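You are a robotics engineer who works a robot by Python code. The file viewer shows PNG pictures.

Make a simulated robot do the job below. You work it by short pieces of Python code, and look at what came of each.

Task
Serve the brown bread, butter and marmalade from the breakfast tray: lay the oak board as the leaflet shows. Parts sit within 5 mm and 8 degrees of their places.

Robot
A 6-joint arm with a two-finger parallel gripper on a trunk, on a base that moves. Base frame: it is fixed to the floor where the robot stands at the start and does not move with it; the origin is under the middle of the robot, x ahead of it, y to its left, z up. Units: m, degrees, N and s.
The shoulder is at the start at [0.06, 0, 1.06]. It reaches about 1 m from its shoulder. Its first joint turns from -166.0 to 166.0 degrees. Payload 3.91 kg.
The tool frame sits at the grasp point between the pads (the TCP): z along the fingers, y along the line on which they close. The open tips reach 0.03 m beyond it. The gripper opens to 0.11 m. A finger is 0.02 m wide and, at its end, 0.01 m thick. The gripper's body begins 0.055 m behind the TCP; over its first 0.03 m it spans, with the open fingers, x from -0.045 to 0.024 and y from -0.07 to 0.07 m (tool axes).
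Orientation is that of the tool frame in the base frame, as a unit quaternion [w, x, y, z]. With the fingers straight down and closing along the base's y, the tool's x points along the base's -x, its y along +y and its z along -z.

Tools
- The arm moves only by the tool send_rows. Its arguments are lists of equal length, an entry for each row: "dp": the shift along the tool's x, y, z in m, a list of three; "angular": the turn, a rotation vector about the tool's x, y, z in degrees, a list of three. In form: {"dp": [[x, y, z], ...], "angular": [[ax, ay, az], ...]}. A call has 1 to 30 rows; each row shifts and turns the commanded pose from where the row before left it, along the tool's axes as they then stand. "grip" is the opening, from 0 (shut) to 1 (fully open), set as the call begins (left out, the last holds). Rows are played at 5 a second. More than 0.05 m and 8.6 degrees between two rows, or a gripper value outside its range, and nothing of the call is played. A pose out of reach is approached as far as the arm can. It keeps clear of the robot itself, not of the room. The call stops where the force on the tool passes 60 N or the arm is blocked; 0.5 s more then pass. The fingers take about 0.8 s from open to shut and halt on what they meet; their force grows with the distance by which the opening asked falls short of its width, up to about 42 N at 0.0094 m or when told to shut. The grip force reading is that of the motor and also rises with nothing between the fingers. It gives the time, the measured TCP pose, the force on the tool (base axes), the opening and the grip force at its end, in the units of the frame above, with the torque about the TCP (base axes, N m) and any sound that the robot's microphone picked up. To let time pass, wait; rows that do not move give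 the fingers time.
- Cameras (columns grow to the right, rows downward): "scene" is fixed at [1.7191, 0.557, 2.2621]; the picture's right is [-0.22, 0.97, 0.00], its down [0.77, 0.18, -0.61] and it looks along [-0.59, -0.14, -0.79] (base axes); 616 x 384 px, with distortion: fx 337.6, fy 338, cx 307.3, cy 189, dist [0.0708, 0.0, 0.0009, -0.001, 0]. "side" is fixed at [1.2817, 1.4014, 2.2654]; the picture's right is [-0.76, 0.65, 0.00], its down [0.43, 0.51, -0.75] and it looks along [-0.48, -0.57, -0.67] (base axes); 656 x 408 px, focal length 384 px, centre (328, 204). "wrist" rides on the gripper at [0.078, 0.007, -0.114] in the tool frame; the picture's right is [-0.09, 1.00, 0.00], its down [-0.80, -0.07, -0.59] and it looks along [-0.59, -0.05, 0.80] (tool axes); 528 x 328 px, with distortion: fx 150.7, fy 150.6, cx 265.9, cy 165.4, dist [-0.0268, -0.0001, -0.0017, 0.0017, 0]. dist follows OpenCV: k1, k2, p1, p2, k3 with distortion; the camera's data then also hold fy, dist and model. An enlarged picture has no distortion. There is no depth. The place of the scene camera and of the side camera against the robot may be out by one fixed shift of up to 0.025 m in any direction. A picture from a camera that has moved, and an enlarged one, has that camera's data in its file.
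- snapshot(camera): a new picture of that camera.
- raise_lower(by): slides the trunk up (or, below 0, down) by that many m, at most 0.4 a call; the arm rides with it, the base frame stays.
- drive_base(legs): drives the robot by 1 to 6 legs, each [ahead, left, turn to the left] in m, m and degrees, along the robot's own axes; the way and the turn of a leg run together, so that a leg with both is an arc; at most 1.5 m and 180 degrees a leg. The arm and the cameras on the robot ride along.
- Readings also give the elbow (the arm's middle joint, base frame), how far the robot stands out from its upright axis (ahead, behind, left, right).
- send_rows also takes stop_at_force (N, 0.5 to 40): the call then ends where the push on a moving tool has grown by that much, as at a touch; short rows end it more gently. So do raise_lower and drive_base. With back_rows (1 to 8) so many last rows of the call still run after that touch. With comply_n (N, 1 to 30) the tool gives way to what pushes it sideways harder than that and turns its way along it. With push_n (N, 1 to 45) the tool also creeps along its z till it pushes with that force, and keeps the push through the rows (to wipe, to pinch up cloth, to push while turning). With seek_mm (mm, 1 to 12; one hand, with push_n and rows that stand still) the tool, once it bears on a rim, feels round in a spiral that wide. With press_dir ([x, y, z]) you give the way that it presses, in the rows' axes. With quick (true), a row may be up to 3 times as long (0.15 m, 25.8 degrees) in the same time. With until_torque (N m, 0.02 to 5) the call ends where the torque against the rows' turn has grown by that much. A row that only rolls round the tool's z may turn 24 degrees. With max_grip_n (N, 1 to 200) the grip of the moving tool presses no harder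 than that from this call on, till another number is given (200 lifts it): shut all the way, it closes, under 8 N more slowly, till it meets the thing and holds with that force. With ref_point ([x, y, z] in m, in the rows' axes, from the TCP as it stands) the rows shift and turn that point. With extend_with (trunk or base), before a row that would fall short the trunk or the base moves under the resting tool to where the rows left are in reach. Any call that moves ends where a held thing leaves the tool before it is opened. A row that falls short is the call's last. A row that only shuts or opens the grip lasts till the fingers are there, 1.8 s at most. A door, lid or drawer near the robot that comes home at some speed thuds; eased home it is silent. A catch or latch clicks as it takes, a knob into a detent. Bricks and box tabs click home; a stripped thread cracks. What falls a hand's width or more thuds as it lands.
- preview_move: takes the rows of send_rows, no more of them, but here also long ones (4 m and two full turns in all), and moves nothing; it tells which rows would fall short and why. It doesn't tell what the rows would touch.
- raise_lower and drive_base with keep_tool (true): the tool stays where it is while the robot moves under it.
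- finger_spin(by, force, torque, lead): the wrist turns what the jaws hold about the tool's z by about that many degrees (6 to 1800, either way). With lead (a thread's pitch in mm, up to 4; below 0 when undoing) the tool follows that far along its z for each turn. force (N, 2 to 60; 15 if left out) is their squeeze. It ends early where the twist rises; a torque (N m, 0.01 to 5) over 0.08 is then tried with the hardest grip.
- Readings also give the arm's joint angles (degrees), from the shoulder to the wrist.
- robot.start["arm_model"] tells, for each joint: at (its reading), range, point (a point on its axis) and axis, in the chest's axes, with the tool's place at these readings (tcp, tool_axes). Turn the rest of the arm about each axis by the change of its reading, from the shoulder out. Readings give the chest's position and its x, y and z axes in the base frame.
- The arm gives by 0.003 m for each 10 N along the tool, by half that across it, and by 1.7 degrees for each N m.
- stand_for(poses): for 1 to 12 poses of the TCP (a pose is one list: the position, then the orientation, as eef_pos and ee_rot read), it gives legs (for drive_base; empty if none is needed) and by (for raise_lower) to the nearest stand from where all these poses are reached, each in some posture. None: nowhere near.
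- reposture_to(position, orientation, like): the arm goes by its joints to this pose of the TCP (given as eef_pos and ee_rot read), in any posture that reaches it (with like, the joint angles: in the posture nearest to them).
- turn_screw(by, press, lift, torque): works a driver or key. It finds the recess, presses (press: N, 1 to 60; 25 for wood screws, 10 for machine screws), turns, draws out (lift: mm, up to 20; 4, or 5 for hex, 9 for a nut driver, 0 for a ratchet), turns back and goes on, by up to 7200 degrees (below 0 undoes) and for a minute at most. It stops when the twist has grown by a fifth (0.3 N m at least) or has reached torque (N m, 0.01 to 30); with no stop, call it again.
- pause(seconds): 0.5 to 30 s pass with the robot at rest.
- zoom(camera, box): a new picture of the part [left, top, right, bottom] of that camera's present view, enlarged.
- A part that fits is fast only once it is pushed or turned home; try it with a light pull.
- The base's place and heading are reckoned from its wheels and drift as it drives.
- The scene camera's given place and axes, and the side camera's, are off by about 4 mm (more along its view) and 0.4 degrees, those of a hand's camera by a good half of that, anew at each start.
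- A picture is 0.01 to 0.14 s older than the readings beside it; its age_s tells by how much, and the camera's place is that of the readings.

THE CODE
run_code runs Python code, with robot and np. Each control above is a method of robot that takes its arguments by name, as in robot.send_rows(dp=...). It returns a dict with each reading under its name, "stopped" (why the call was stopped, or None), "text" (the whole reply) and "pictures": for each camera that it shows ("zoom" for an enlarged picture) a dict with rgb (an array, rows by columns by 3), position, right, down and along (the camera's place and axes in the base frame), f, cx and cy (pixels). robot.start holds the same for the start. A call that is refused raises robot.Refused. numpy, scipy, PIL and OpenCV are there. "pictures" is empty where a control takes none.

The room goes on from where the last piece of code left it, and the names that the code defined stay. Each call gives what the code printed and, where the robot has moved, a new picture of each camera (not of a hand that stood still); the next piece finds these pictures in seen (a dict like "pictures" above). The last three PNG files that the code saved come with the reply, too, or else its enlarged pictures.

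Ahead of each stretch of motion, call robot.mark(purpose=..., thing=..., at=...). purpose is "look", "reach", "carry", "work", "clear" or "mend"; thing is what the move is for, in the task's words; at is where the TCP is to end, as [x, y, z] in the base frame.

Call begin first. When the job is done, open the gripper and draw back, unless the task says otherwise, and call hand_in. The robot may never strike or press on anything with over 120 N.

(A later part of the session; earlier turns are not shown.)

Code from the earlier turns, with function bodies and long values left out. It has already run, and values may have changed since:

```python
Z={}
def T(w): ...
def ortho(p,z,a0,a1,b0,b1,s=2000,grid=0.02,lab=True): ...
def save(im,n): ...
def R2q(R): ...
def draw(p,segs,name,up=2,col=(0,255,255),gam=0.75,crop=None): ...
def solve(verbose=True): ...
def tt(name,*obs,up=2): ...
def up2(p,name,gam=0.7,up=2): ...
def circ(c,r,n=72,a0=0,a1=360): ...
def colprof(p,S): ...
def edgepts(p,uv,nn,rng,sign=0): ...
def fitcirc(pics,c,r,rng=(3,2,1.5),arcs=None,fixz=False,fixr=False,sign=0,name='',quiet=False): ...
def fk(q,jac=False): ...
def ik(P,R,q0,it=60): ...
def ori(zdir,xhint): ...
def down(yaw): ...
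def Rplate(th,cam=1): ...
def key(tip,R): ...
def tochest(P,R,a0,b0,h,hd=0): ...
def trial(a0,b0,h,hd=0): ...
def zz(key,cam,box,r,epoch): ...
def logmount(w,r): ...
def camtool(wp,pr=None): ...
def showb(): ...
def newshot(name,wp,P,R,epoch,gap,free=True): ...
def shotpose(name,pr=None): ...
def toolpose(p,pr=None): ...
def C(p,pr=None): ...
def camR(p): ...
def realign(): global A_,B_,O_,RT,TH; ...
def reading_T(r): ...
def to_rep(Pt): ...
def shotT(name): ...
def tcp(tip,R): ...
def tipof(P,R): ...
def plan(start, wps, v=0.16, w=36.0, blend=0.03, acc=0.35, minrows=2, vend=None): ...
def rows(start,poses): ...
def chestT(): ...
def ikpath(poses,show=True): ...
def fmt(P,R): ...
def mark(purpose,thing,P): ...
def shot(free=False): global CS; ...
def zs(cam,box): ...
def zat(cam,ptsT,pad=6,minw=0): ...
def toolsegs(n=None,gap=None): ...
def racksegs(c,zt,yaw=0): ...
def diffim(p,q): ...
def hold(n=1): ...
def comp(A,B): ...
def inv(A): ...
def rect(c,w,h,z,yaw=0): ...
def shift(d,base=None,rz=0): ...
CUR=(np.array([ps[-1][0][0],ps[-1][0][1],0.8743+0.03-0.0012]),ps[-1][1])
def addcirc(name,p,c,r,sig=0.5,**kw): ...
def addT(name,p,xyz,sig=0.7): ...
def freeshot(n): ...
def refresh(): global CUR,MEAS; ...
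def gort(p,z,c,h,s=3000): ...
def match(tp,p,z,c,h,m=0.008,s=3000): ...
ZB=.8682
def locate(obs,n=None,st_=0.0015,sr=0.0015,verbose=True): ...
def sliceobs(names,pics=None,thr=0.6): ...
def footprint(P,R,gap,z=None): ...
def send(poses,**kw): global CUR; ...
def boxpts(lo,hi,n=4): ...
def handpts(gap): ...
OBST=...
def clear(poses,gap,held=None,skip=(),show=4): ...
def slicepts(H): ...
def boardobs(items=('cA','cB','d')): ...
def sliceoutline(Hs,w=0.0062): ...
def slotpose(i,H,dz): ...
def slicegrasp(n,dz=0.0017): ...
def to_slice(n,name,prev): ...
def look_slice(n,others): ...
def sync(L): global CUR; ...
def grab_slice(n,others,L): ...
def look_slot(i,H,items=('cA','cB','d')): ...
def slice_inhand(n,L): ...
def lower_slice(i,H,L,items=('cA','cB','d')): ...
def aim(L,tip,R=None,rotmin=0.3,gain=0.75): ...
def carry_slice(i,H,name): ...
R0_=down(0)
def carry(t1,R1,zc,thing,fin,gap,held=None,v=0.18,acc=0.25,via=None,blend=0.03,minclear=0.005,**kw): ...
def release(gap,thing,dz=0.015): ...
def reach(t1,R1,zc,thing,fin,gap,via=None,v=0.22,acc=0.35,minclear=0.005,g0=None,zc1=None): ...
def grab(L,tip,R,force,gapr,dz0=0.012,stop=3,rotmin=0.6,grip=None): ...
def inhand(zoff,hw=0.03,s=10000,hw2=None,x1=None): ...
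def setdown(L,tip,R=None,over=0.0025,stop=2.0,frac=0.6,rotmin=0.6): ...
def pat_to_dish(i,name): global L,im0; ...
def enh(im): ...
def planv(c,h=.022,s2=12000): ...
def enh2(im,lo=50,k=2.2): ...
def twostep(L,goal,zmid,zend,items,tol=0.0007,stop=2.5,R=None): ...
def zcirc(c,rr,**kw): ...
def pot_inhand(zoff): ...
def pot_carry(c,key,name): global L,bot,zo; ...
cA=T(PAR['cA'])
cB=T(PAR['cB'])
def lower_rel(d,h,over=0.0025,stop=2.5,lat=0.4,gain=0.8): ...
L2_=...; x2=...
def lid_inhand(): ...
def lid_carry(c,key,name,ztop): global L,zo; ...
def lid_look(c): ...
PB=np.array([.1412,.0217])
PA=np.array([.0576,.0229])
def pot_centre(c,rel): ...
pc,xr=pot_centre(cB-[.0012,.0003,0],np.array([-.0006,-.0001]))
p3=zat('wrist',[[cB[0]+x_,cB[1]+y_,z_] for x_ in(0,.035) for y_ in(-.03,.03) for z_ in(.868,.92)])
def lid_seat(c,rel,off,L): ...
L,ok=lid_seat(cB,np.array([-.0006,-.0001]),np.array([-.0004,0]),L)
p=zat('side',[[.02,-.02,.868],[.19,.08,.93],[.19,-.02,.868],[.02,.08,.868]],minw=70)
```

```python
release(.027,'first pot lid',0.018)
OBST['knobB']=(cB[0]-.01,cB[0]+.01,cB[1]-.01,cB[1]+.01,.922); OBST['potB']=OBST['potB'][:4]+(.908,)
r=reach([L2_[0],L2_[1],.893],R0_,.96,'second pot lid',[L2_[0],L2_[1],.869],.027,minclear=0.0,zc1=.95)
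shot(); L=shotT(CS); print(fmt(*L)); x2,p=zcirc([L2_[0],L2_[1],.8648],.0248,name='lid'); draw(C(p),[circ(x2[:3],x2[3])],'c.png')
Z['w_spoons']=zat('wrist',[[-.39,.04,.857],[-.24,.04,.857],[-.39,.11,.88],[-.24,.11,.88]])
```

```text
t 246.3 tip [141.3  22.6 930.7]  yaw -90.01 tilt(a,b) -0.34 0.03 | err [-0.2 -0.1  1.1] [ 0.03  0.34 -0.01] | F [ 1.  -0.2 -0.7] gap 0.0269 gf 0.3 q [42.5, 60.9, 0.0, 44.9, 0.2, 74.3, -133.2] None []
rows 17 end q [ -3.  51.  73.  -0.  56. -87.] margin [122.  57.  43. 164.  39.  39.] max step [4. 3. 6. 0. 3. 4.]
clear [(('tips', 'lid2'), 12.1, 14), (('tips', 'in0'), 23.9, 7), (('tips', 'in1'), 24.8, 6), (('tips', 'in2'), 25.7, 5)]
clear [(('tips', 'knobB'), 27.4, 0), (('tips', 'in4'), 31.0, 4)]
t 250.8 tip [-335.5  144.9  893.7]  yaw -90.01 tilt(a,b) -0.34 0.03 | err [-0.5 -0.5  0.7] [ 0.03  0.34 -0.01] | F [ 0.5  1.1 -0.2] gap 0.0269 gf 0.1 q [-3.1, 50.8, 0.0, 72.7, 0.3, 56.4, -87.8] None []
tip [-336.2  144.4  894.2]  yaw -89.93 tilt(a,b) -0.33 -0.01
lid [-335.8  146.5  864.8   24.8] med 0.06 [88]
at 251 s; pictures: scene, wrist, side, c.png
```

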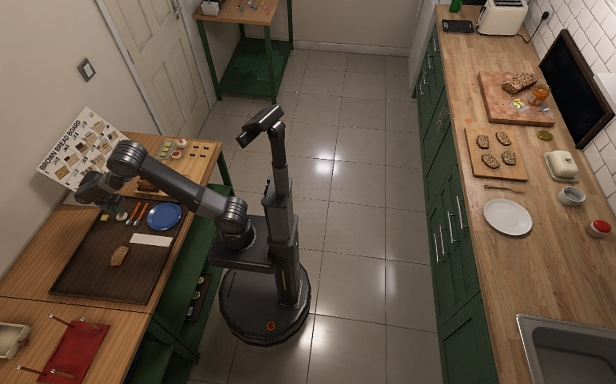

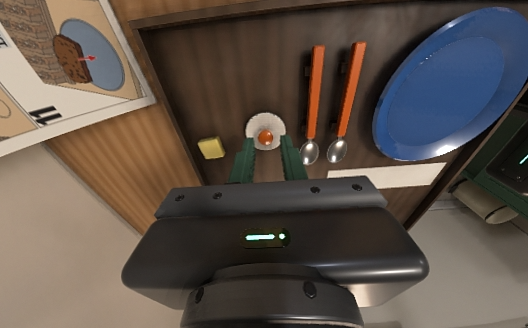

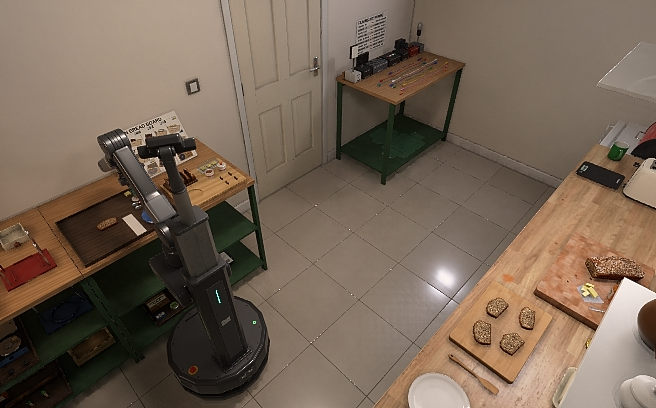

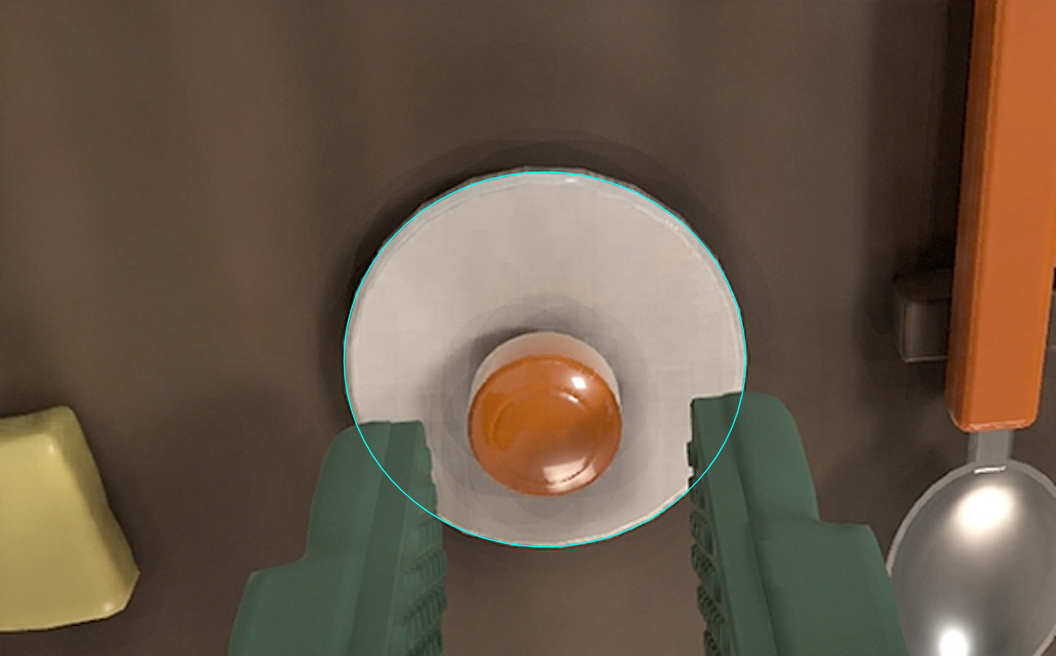

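```python
ok=grab(L,[x2[0]+.0003,x2[1],.869],R0_,10,(.014,.020)); print(ok)
if ok:
    lid_carry(PA+[0,.0008],'lid2','second pot lid',.8648); x,xi=lid_look(PA-[.0005,0])
    relA=np.array([-.0003,.0008]); pc,xr=pot_centre(cA-[.001,0,0],relA)
    p3=zat('wrist',[[cA[0]+x_,cA[1]+y_,z_] for x_ in(-.03,.035) for y_ in(-.03,.03) for z_ in(.868,.92)])
    draw(C(p3),[circ(xr[:3],xr[3]),circ([*pc,.9038],.0239),circ([*pc,.9042],.0204),circ(tipof(*L)+[-.0004,0,zo],.0248)],'a.png')
    print(pc*1000,(pc-(tipof(*L)[:2]+[-.0004,0]))*1000)
```

```text
t 252.6 tip [-334.5  147.2  868.9]  yaw -90.01 tilt(a,b) -0.34 0.03 | err [ 1.2  1.2 -0.1] [ 0.03  0.34 -0.01] | F [-0.5  0.2  0.3] gap 0.0269 gf 0.0 q [-3.0, 53.3, 0.0, 72.8, 0.3, 53.8, -87.9] None []
t 253.7 tip [-334.1  146.8  869.1]  yaw -90.01 tilt(a,b) -0.25 -0.21 | err [1.6 0.9 0.1] [-0.21  0.25 -0.01] | F [0.6 0.1 1.3] gap 0.0172 gf 8.8 q [-2.9, 53.3, 0.0, 72.7, 0.3, 54.1, -88.0] None ['mean force: [0.15, 0.12, 0.08]']
True
tip [-333.9  146.8  868.8]  yaw -89.95 tilt(a,b) -0.24 -0.17
held lid [-335.7  146.9  864.8   24.8] med 0.05 [81]
knob [-336.5  147.1  878.3    9.2] med 0.16 [81]
offset [-1.8  0.1 -4. ]
rows 18 end q [  37.   54.   60.    0.   66. -128.] margin [127.  64.  57. 164.  46.  44.] max step [4. 3. 3. 0. 4. 4.]
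clear [(('held', 'potA'), 8.5, 14), (('tips', 'potA'), 20.0, 14), (('held', 'in4'), 24.0, 8), (('held', 'in3'), 24.0, 7)]
t 258.4 tip [ 58.3  23.7 924.8]  yaw -90.01 tilt(a,b) -0.36 -0.20 | err [-0.6  0.  -0.2] [-0.2   0.36 -0.01] | F [ 0.6 -0.1  0.1] gap 0.0171 gf 8.0 q [37.0, 53.9, 0.0, 60.4, 0.1, 66.0, -127.7] None []
tip [ 58.9  23.3 924.3]  yaw -90.01 tilt(a,b) -0.25 -0.22
held lid [ 57.7  23.3 920.3  24.8] med 0.07 [87]
knob [ 58.   23.7 933.8  10.3] med 0.25 [79]
offset [-1.2  0.  -4. ]
pot outer [ 56.4  23.3 903.8  23.9] med 0.08 [90]
pot inner [ 56.3  23.1 904.2  20.4] med 0.16 [82]
recess [ 58.1  22.2 868.2  25.1] med 0.13 [90]
[57.76780825 23.00040539] [-0.69653568 -0.26294799]
at 258 s; pictures: scene, wrist, side, a.png
```

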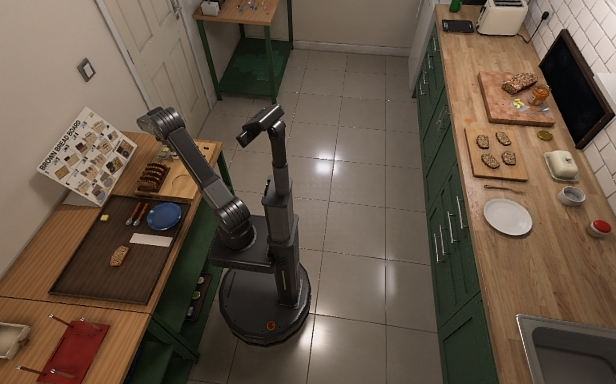

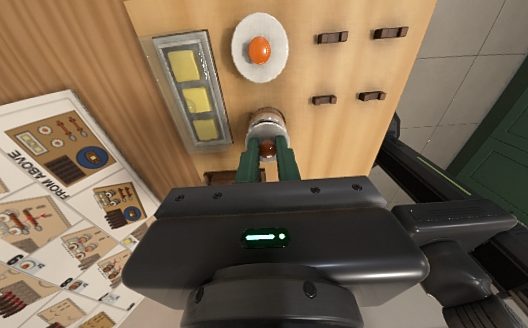

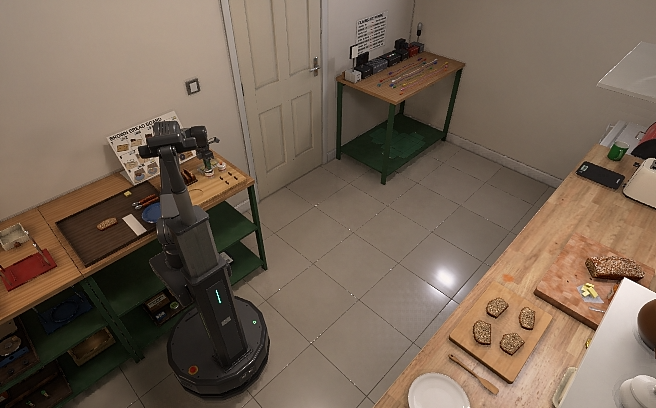

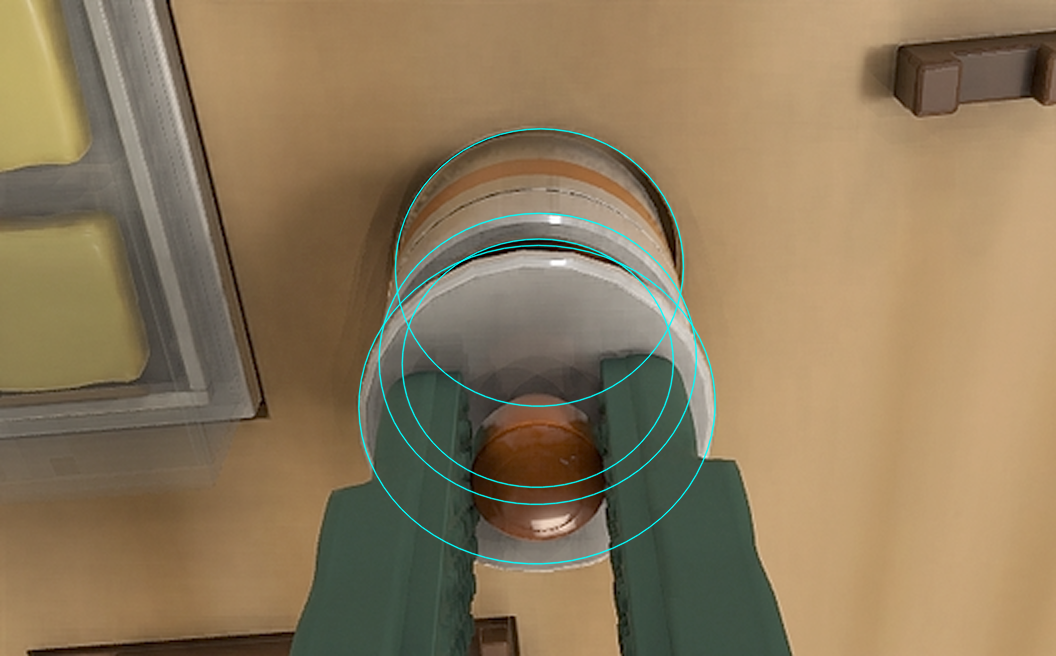

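```python
import inspect
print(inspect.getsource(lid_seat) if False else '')
L,ok=lid_seat(cA,relA,np.array([-.0014,0]),L)
print(ok)
```

```text
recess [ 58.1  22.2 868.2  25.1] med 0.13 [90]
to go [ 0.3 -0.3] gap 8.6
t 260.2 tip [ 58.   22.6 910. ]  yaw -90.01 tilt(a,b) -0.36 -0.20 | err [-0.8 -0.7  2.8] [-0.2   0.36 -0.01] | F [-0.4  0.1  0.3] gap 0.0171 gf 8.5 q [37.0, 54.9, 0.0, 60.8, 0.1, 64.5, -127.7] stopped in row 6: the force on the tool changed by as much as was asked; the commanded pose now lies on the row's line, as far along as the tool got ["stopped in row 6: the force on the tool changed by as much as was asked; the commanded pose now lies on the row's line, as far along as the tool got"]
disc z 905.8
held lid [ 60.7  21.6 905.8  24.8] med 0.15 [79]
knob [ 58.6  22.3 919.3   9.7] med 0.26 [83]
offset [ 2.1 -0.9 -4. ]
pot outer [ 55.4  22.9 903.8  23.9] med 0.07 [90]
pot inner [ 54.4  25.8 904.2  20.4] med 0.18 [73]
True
at 260 s; pictures: scene, wrist, side, a.png
```

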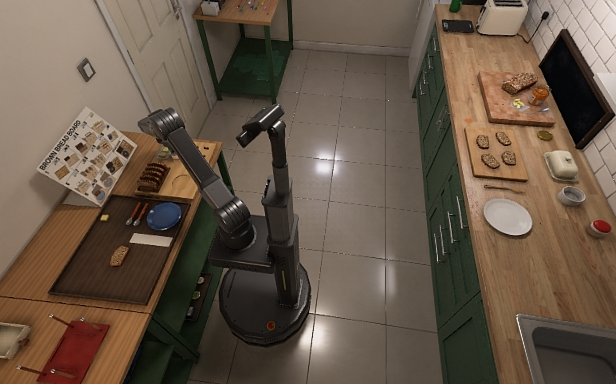

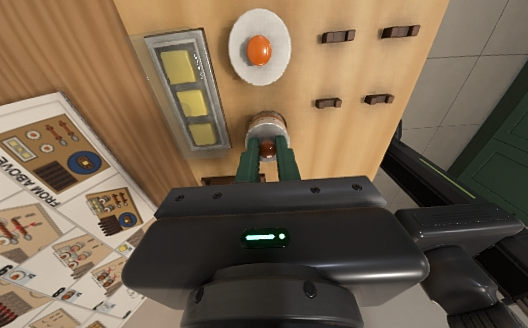

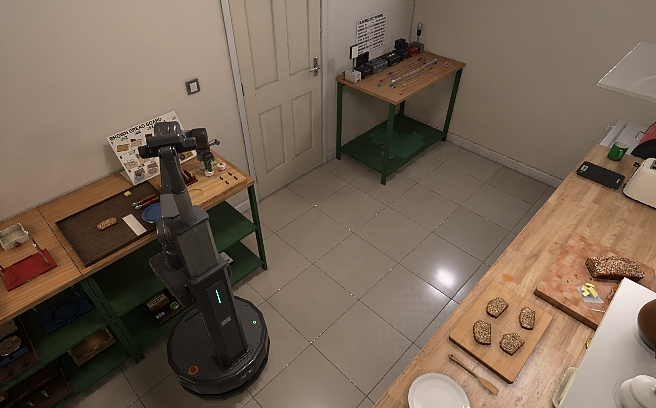

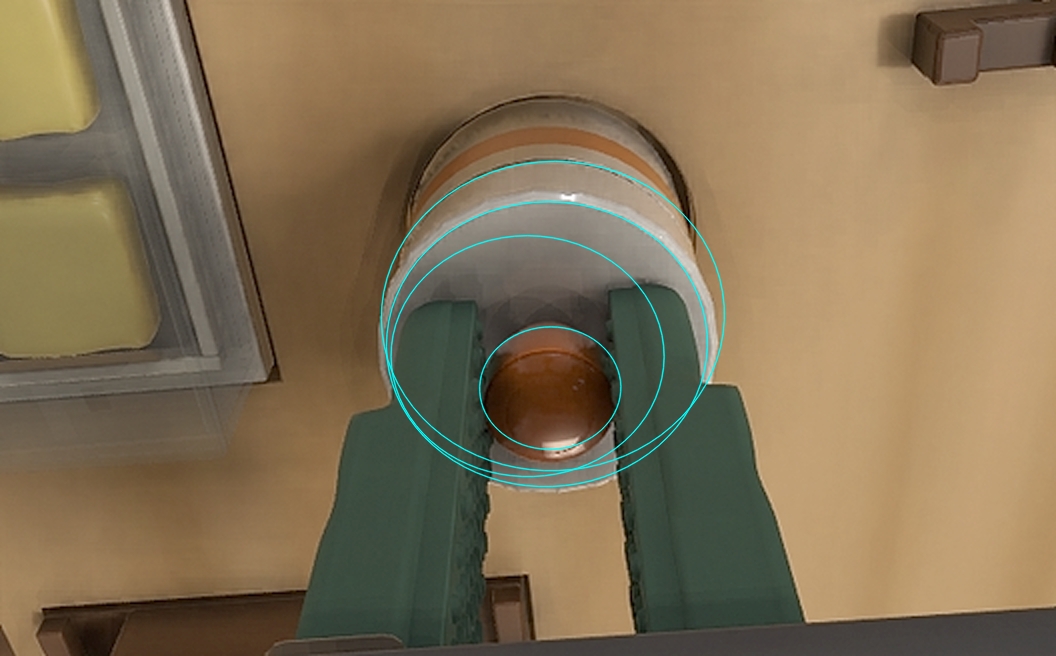

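```python
z=zat('side',[[cA[0]-.04,cA[1]-.04,.87],[cB[0]+.04,cB[1]+.04,.93]],0.0,60)
save(z['rgb'],'s.png') if False else None
print(OBST)
```

```text
{'tray': (-0.715, -0.23, -0.14, 0.25, 0.857), 'wallL': (-0.72, -0.714, -0.146, 0.256, 0.871), 'wallR': (-0.228, -0.22, -0.146, 0.256, 0.871), 'wallF': (-0.72, -0.22, -0.146, -0.139, 0.871), 'wallB': (-0.72, -0.22, 0.247, 0.256, 0.871), 'board': (-0.195, 0.195, -0.15, 0.15, 0.8682), 'rack': (-0.182, -0.017, 0.052, 0.12, 0.8915), 'spoons': (-0.39, -0.25, 0.045, 0.098, 0.878), 'plate': (-0.39, -0.234, -0.132, 0.024, 0.875), 'rests': (0.08, 0.155, -0.125, -0.03, 0.884), 'red': (-1.1, -0.8, -0.2, 0.2, 1.02), 'table': (-0.8, 0.225, -0.175, 0.46, 0.851), 'slBR': (np.float64(-0.580596978766321), np.float64(-0.482596978766321), np.float64(0.029559523649339576), np.float64(0.08855952364933958), 0.87), 'in4': (-0.046099999999999995, -0.0321, 0.037, 0.136, 0.929), 'in3': (-0.07615, -0.06214999999999999, 0.037, 0.136, 0.929), 'in2': (-0.1062, -0.09219999999999999, 0.037, 0.136, 0.929), 'in1': (-0.13625, -0.12225, 0.037, 0.136, 0.929), 'in0': (-0.1663, -0.1523, 0.037, 0.136, 0.929), 'dish': (0.036, 0.164, 0.076, 0.134, 0.899), 'cknob': (0.088, 0.111, 0.094, 0.117, 0.914), 'potB': (np.float64(0.11772043346003347), np.float64(0.16572043346003346), np.float64(-0.0018602883163867621), np.float64(0.046139711683613235), 0.908), 'potA': (np.float64(0.034031554027200234), np.float64(0.08203155402720023), np.float64(-0.001805324147176622), np.float64(0.04619467585282338), 0.9045), 'knobB': (np.float64(0.13172043346003345), np.float64(0.15172043346003347), np.float64(0.012139711683613238), np.float64(0.03213971168361324), 0.922)}
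at 260 s; pictures: 467_zoom.png
```

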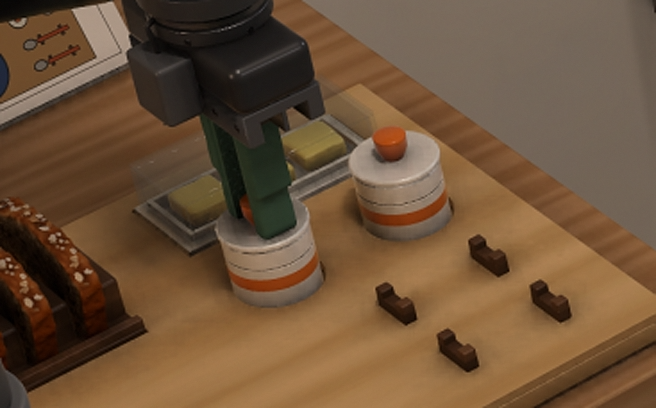

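```python
r=release(.027,'second pot lid',0.018)
OBST['knobA']=(cA[0]-.01,cA[0]+.01,cA[1]-.01,cA[1]+.01,.922)
OBST['potA']=OBST['potA'][:4]+(.908,)
L=shot()
z1=zat('side',[[cA[0]-.04,cA[1]-.04,.87],[cB[0]+.04,cB[1]+.04,.93]],0.0,60)
z2=zat('wrist',[[.03,-.13,.87],[.18,-.13,.87],[.03,-.02,.885],[.18,-.02,.885]],4)
Z['w_rests3']=z2
z3=zat('scene',[[-.40,.03,.86],[-.24,.03,.86],[-.40,.11,.88],[-.24,.11,.88]],4)
print(list(Z.keys()))
```

```text
t 261.7 tip [ 56.8  22.3 928.9]  yaw -90.01 tilt(a,b) -0.36 -0.20 | err [-1.8 -0.3  1. ] [-0.2   0.36 -0.01] | F [0.7 0.3 2.2] gap 0.0271 gf 0.0 q [36.9, 53.5, 0.0, 60.5, 0.1, 66.3, -127.6] None []
['sc_board', 'si_board', 'w0_board', 'sc_tray', 'si_tray', 'sc_rack', 'si_rack', 'si_mid', 'sc_mid', 'sc_bread', 'si_bread', 'si_leaf', 'sc_leaf', 'si_hand0', 'sc_hand0', 'w_fing0', 'wfL', 'wfR', 'w1_board', 'w1_tray', 'si_hand1', 'sc_hand1', 'w2_board', 'w2_trayR', 'w2_trayL', 'sc_hand2', 'si_hand2', 'w3_rack', 'w3_full', 'sc3', 'si3', 'w3_rack2', 'sc3_tray', 'si3_tray', 'sc3_board', 'w4', 'w5', 'w6', 'w6b', 'sc6', 'w6c', 'w7', 'sc7', 'w8', 'w9', 'w10', 'sc10', 'w11', 'w_plate_low', 'w_plate_low2', 'sc_dish', 'si_dish', 'w_d1', 'w_d2', 'w_d3', 'w_d4', 'sc_pats', 'sc_patD', 'plan', 'w_p1', 'w_dish5', 'w_c1', 'w_c2', 'w_rests', 'w_rests2', 'w_spoons', 'w_rests3']
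at 262 s; pictures: scene, wrist, side, 470_zoom.png, 471_zoom.png, 472_zoom.png
```

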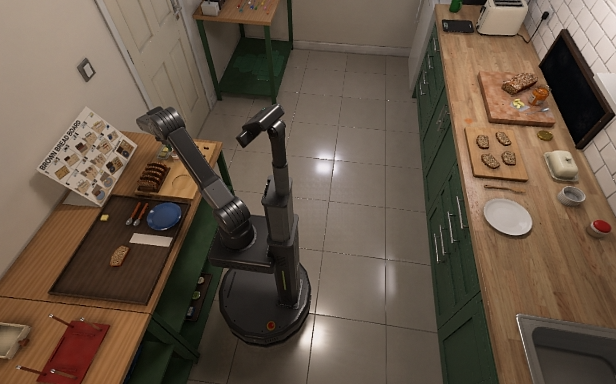

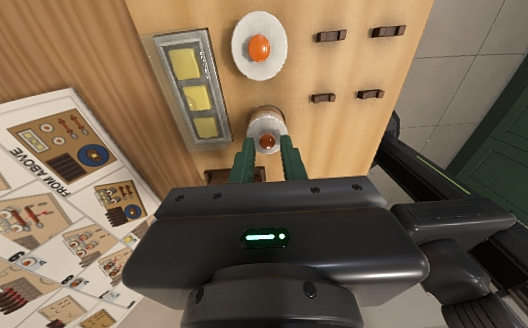

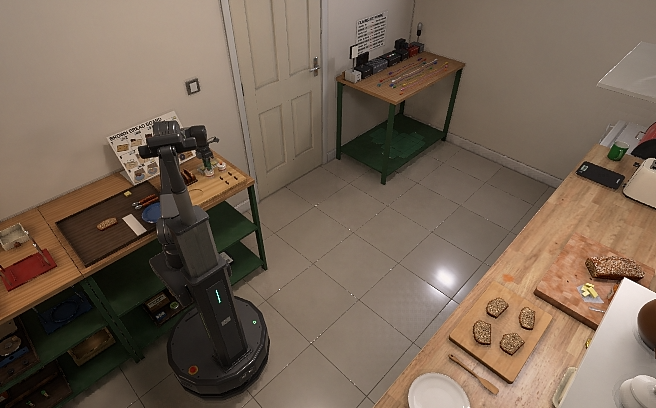

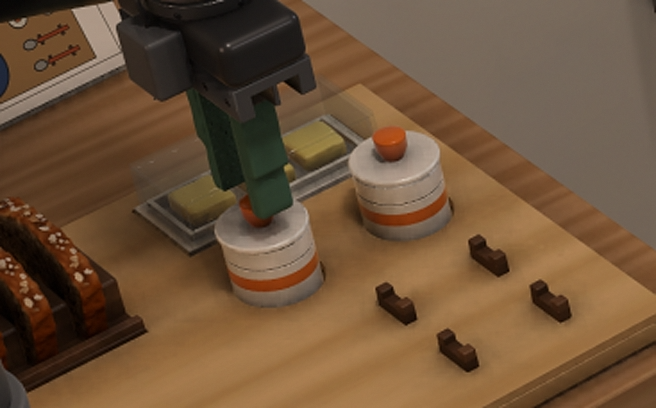

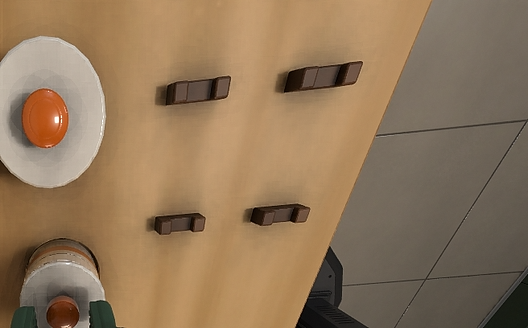

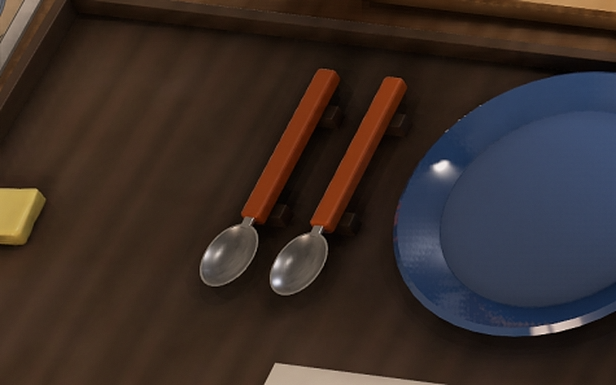

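```python
Z['sc_spoons']=z3
ims=[ortho(C(Z[k]),0.884,0.07,0.165,-0.13,-0.03,s=5000,grid=0.01) for k in ('w_rests','w_rests2','w_rests3')]
save(np.hstack(ims),'a.png')
ims=[ortho(C(Z[k]),0.877,-0.40,-0.24,0.03,0.115,s=6000,grid=0.01) for k in ('w_spoons','sc_spoons')]
save(np.vstack(ims),'b.png')
up2(Z['w_spoons'],'c.png')
```

```text
at 262 s; pictures: a.png, b.png, c.png
```

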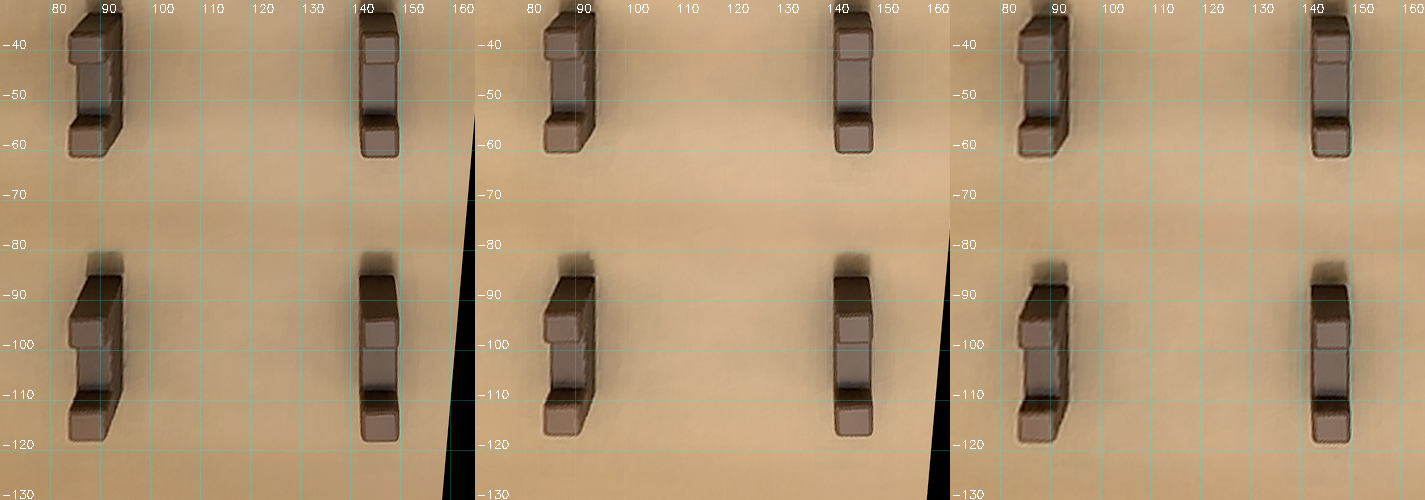

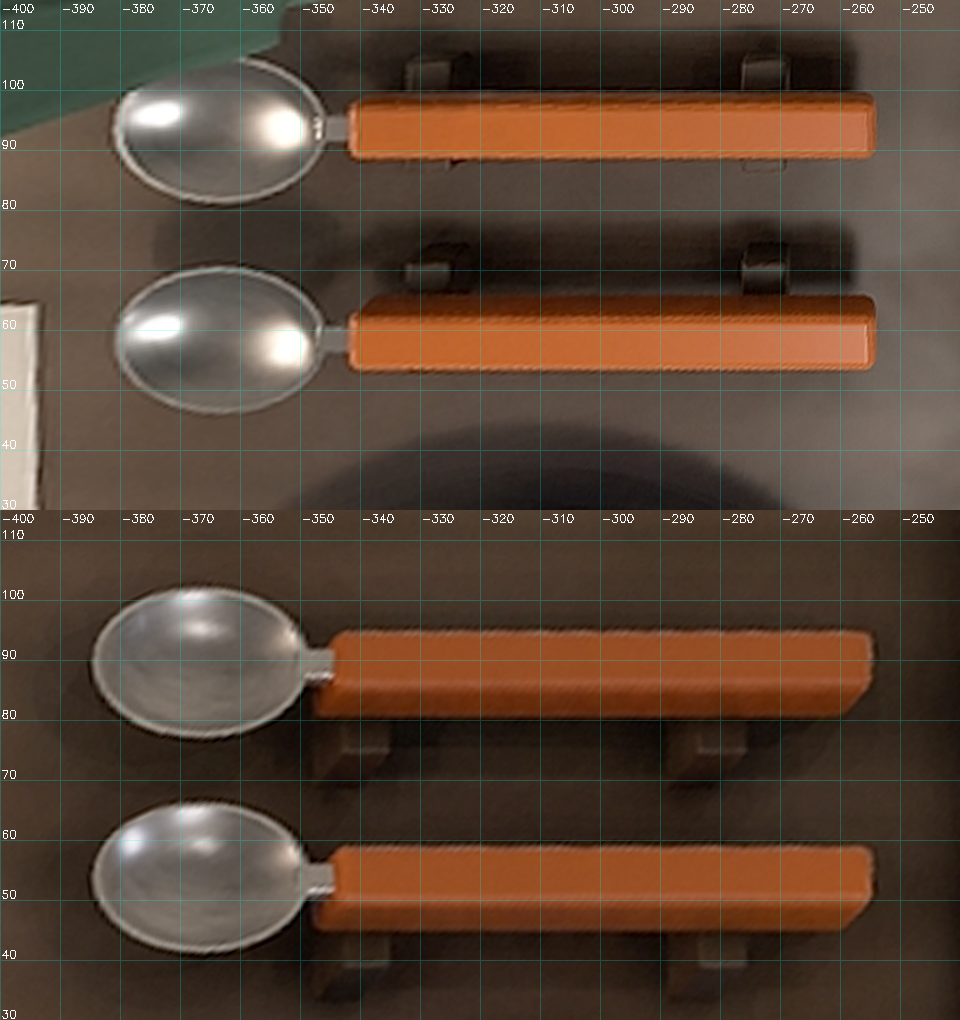

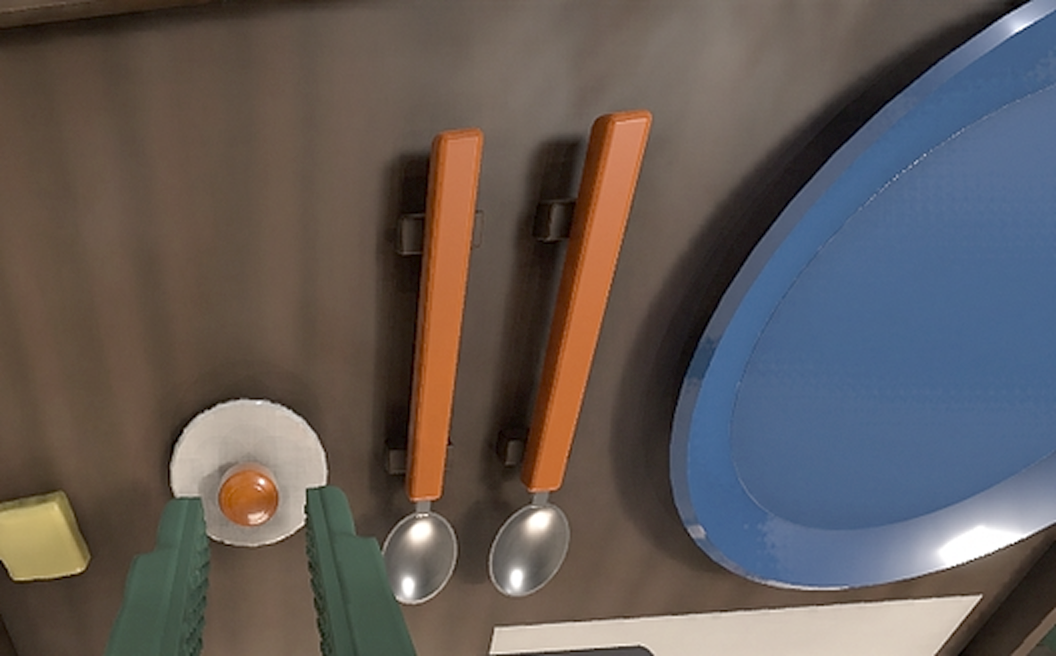

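```python
Z['si_rests']=zat('side',[[.07,-.13,.868],[.165,-.13,.868],[.07,-.03,.885],[.165,-.03,.885]],2)
Z['sc_rests']=zat('scene',[[.07,-.13,.868],[.165,-.13,.868],[.07,-.03,.885],[.165,-.03,.885]],2)
ims=[ortho(C(Z[k]),0.881,0.07,0.165,-0.13,-0.03,s=5000,grid=0.01) for k in ('w_rests3','si_rests','sc_rests')]
save(np.hstack(ims),'a.png')
ims=[ortho(C(Z[k]),0.873,-0.40,-0.24,0.03,0.115,s=6000,grid=0.01) for k in ('w_spoons','sc_spoons')]
save(np.vstack(ims),'b.png')
up2(Z['si_rests'],'c.png')
for k in ('w_rests3','si_rests','sc_rests','w_spoons'): print(k,T(C(Z[k])['position']))
```

```text
w_rests3 [0.1369188  0.01788572 1.07401835]
si_rests [-0.74060723 -1.72743738  2.25526857]
sc_rests [-1.09751289 -0.85180241  2.25209665]
w_spoons [-0.25628126  0.13940768  1.03918913]
at 262 s; pictures: a.png, b.png, c.png
```

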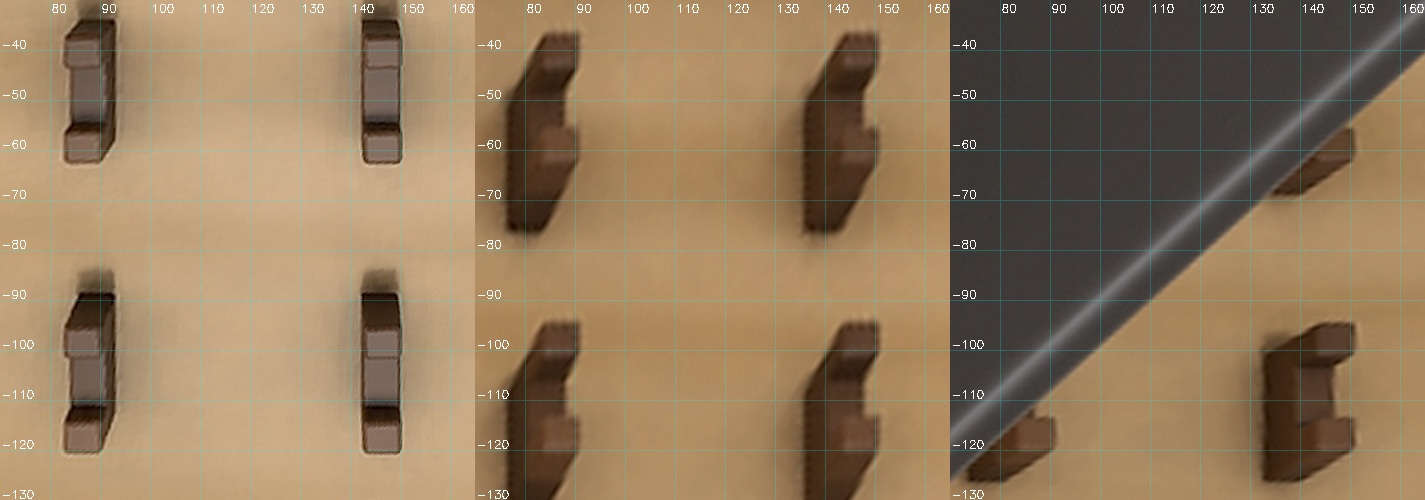

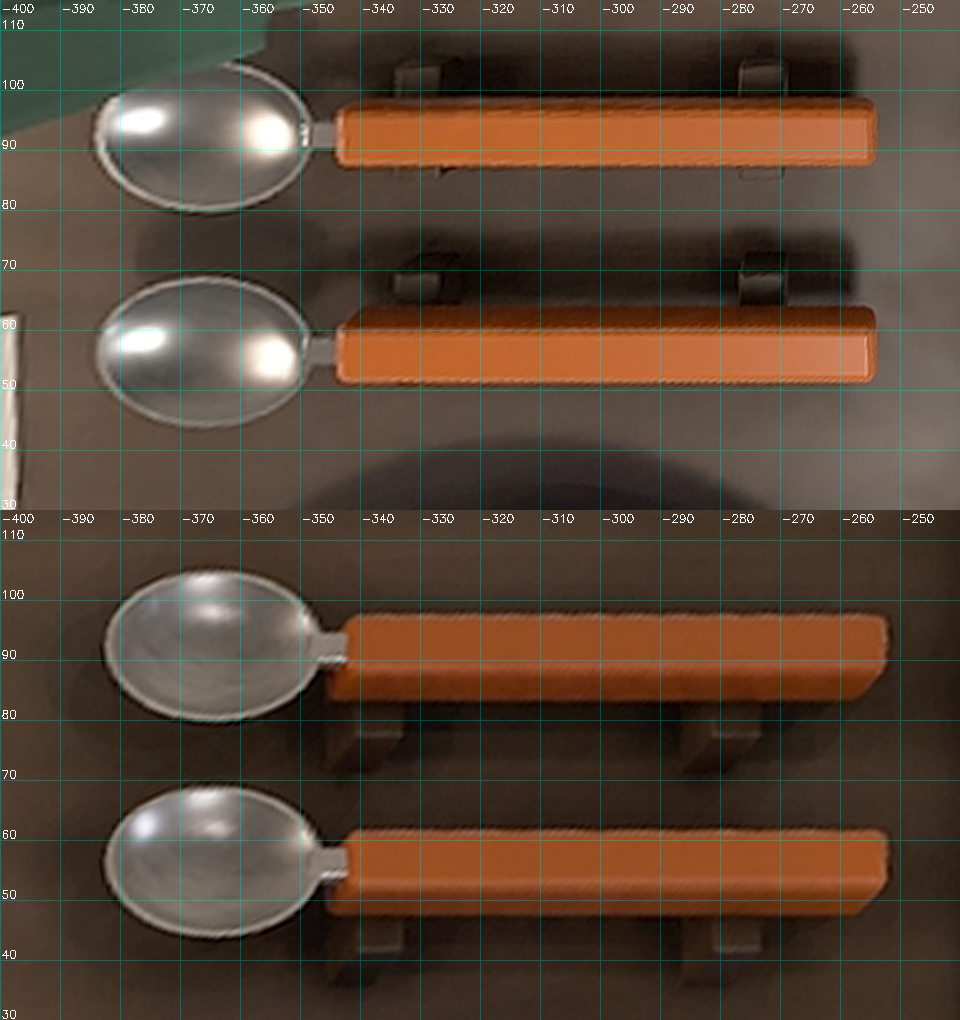

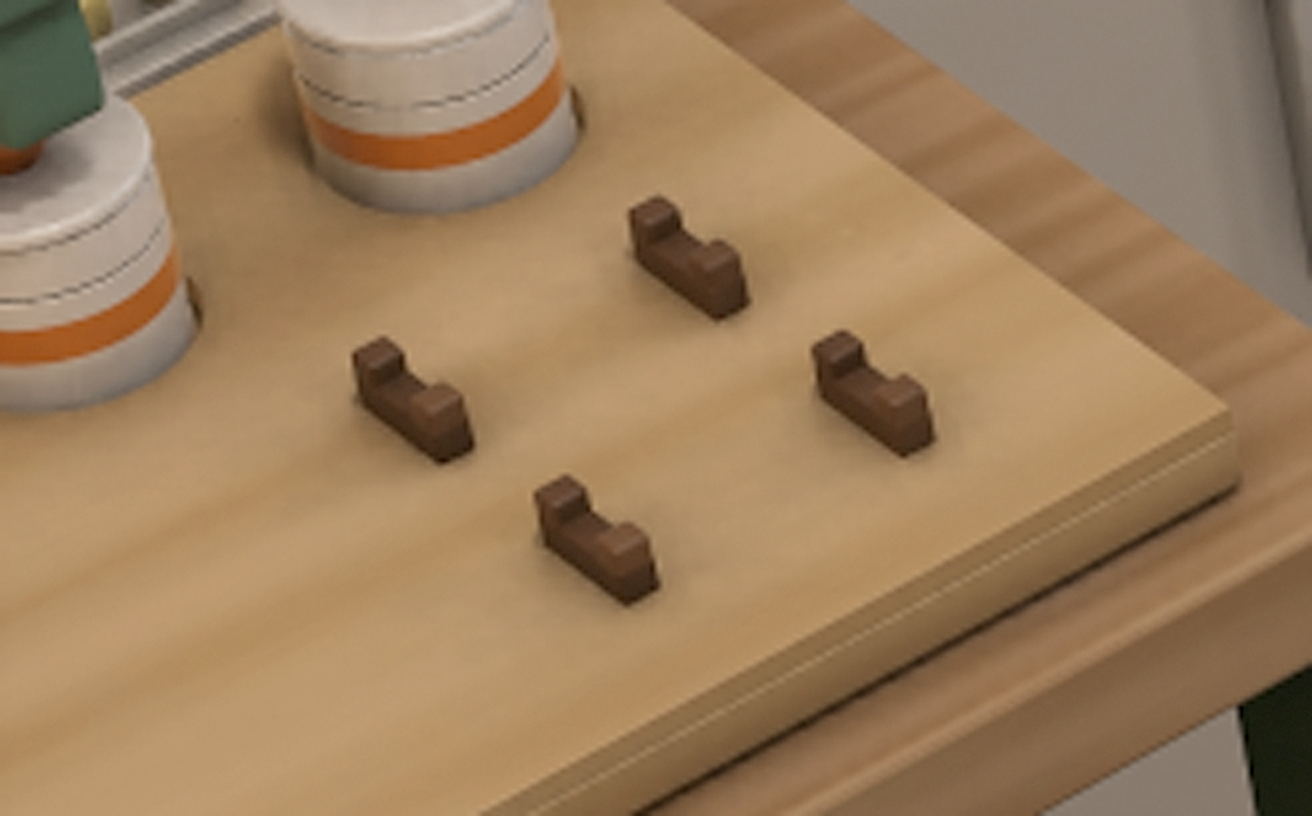

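```python
OBST.pop('spoons',None)
OBST['sp1']=(-.385,-.254,.0875,.098,.8735); OBST['sp2']=(-.385,-.254,.0512,.0618,.8735)
OBST['rests']=(0.082,0.151,-0.121,-0.036,0.881)
g1=np.array([-.304,.0927,.863])
r=reach([g1[0],g1[1],.888],R0_,.958,'first spoon',g1,.026)
L=shot(); L=shotT(CS); print(fmt(*L))
p=zat('wrist',[[-.39,.04,.873],[-.245,.04,.873],[-.39,.11,.873],[-.245,.11,.873]],3); Z['w_sp1']=p
save(ortho(C(p),0.8735,-0.40,-0.24,0.03,0.115,s=7000,grid=0.01),'a.png')
```

```text
rows 14 end q [ -0.  47.  83.  -0.  51. -90.] margin [127.  64.  58. 164.  47.  44.] max step [5. 3. 5. 0. 4. 5.]
clear [(('tips', 'sp1'), 16.0, 11), (('tips', 'sp2'), 16.2, 11), (('tips', 'in3'), 28.5, 2), (('tips', 'in2'), 28.5, 3)]
clear [(('tips', 'knobA'), 26.6, 0), (('tips', 'in3'), 28.5, 3)]
t 265.5 tip [-303.2   92.8  889.2]  yaw -90.01 tilt(a,b) -0.12 0.01 | err [0.8 0.1 1.2] [ 0.01  0.12 -0.01] | F [ 1.3 -0.3 -0.4] gap 0.0259 gf 0.1 q [0.2, 46.8, 0.0, 82.5, 0.3, 50.6, -91.0] None []
tip [-303.4   93.1  889.4]  yaw -90.02 tilt(a,b) -0.13 0.01
at 266 s; pictures: scene, wrist, side, a.png
```

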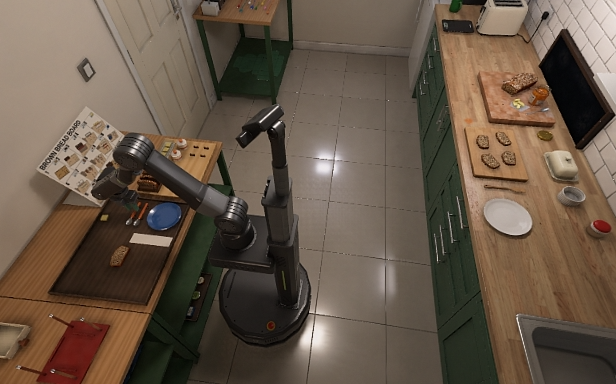

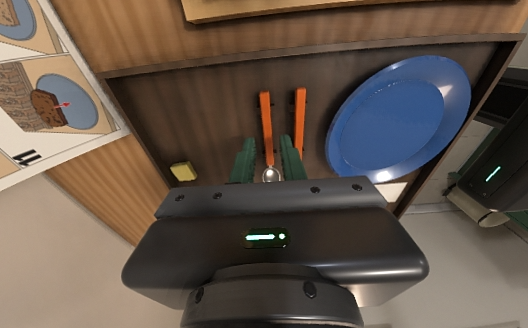

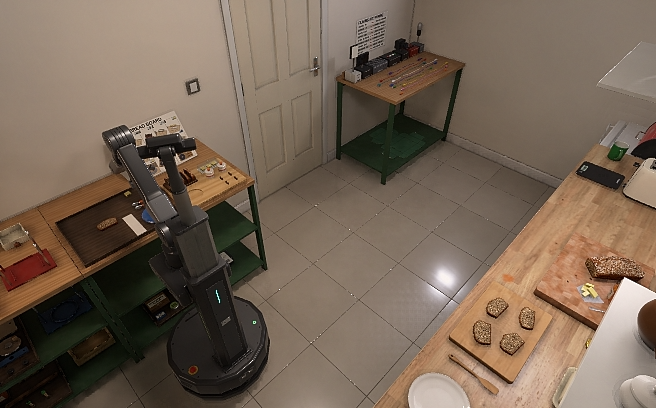

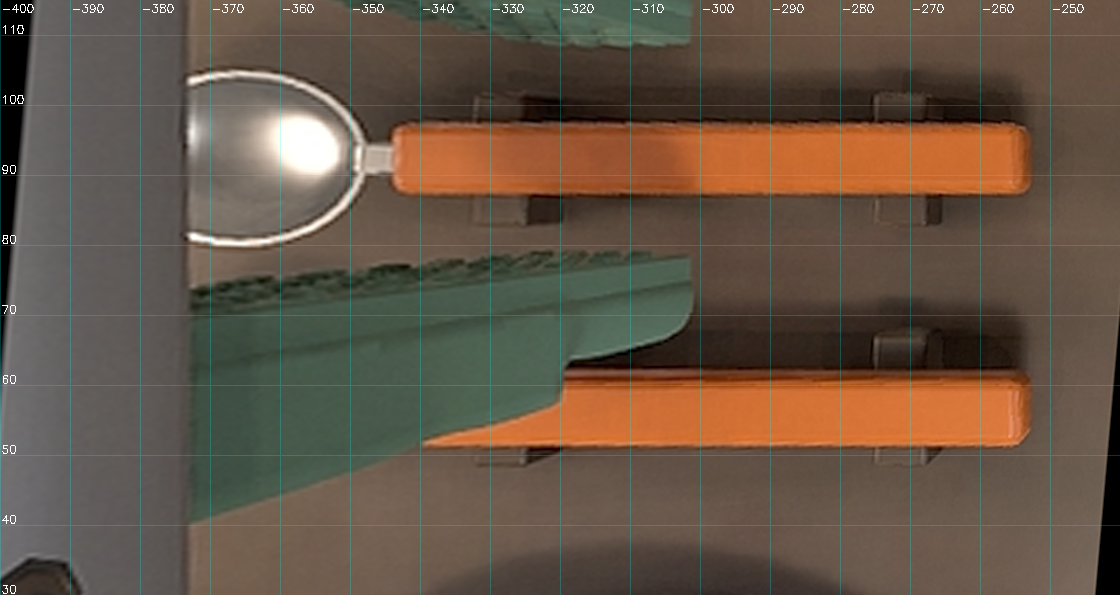

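```python
g1=np.array([-.3038,.0924,.8635])
ok=grab(L,g1,R0_,12,(.006,.013)); print(ok)
L=shot(); L=shotT(CS); print(fmt(*L))
p=zat('wrist',[[-.39,.04,.873],[-.245,.04,.873],[-.39,.11,.873],[-.245,.11,.873]],3); Z['w_sp1b']=p
save(ortho(C(p),0.8735,-0.40,-0.24,0.03,0.115,s=7000,grid=0.01),'a.png')
```

```text
t 267.4 tip [-305.7   92.9  864.3]  yaw -89.89 tilt(a,b) -0.12 0.01 | err [-2.   0.3  0.8] [0.01 0.12 0.11] | F [ 0.3 -0.3  0.4] gap 0.0259 gf 0.2 q [0.0, 49.2, 0.0, 83.0, 0.3, 47.7, -90.9] None []
t 269.4 tip [-304.1   93.   863.8]  yaw -90.01 tilt(a,b) -0.36 -0.20 | err [-0.4  0.4  0.3] [-0.2   0.36 -0.01] | F [ 0.3 -0.3  1.9] gap 0.0094 gf 12.3 q [0.1, 49.3, 0.0, 82.8, 0.3, 48.0, -91.0] None ['mean force: [0.06, -0.1, 0.19]']
True
tip [-304.5   92.7  863.7]  yaw -89.97 tilt(a,b) -0.30 -0.22
at 269 s; pictures: scene, wrist, side, a.png
```

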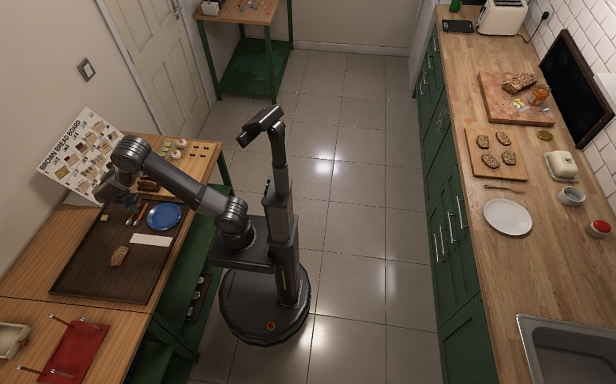

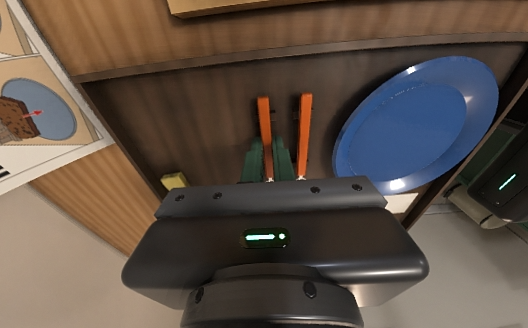

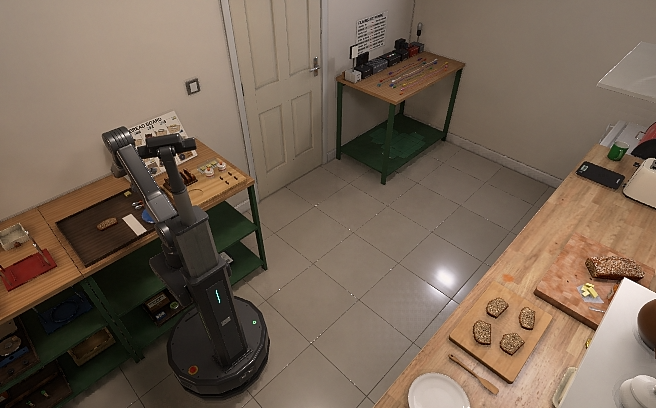

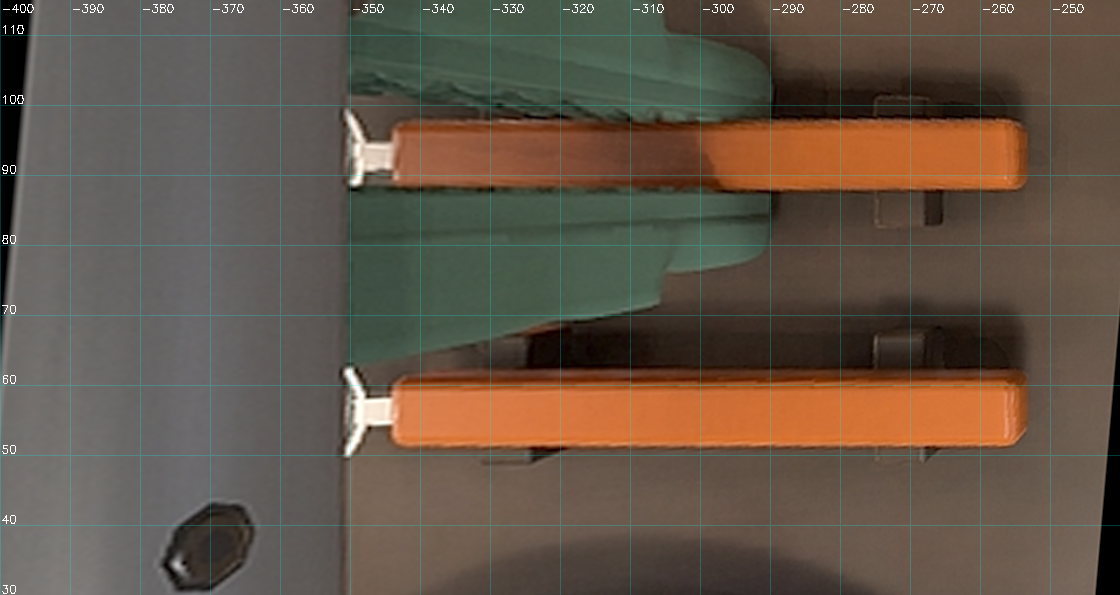

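```python
OBST.pop('sp1')
def held_box(P,R,lo,hi,n=8):
    g=np.stack(np.meshgrid(*[np.linspace(l,h,k) for l,h,k in zip(lo,hi,(n*3,4,2))]),-1).reshape(-1,3)
    return (g-P)@R
hs=held_box(*L,[-.385,.080,.862],[-.253,.105,.874])
t1=np.array([.1165,-.0494,.8748])
r=carry([t1[0],t1[1],.888],R0_,.955,'first spoon',t1,.0094,held=hs,minclear=0.003)
L=shot(); L=shotT(CS); print(fmt(*L))
p=zat('wrist',[[.05,-.13,.881],[.18,-.13,.881],[.05,-.025,.881],[.18,-.025,.881]],3); Z['w_sp1c']=p
zt=tipof(*L)[2]+.0098
save(np.hstack([ortho(C(p),0.881,.06,.18,-.13,-.025,s=6000,grid=0.01),ortho(C(p),zt,.06,.18,-.13,-.025,s=6000,grid=0.01)]),'a.png')
```

```text
rows 21 end q [  45.   56.   63.    0.   61. -136.] margin [119.  62.  59. 164.  48.  36.] max step [4. 3. 4. 0. 4. 4.]
clear [(('held', 'rests'), 5.1, 17), (('tips', 'rests'), 6.5, 17), (('held', 'board'), 17.7, 17), (('tips', 'board'), 19.3, 17)]
t 274.6 tip [115.9 -51.2 885.6]  yaw -90.01 tilt(a,b) -0.36 -0.20 | err [-0.6 -1.8 -2.4] [-0.2   0.36 -0.01] | F [-0.4  0.7 -1.2] gap 0.0094 gf 12.2 q [45.5, 56.1, 0.0, 63.1, 0.0, 61.0, -136.1] None []
tip [116.3 -50.9 886.1]  yaw -89.98 tilt(a,b) -0.32 -0.24
at 275 s; pictures: scene, wrist, side, a.png
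```

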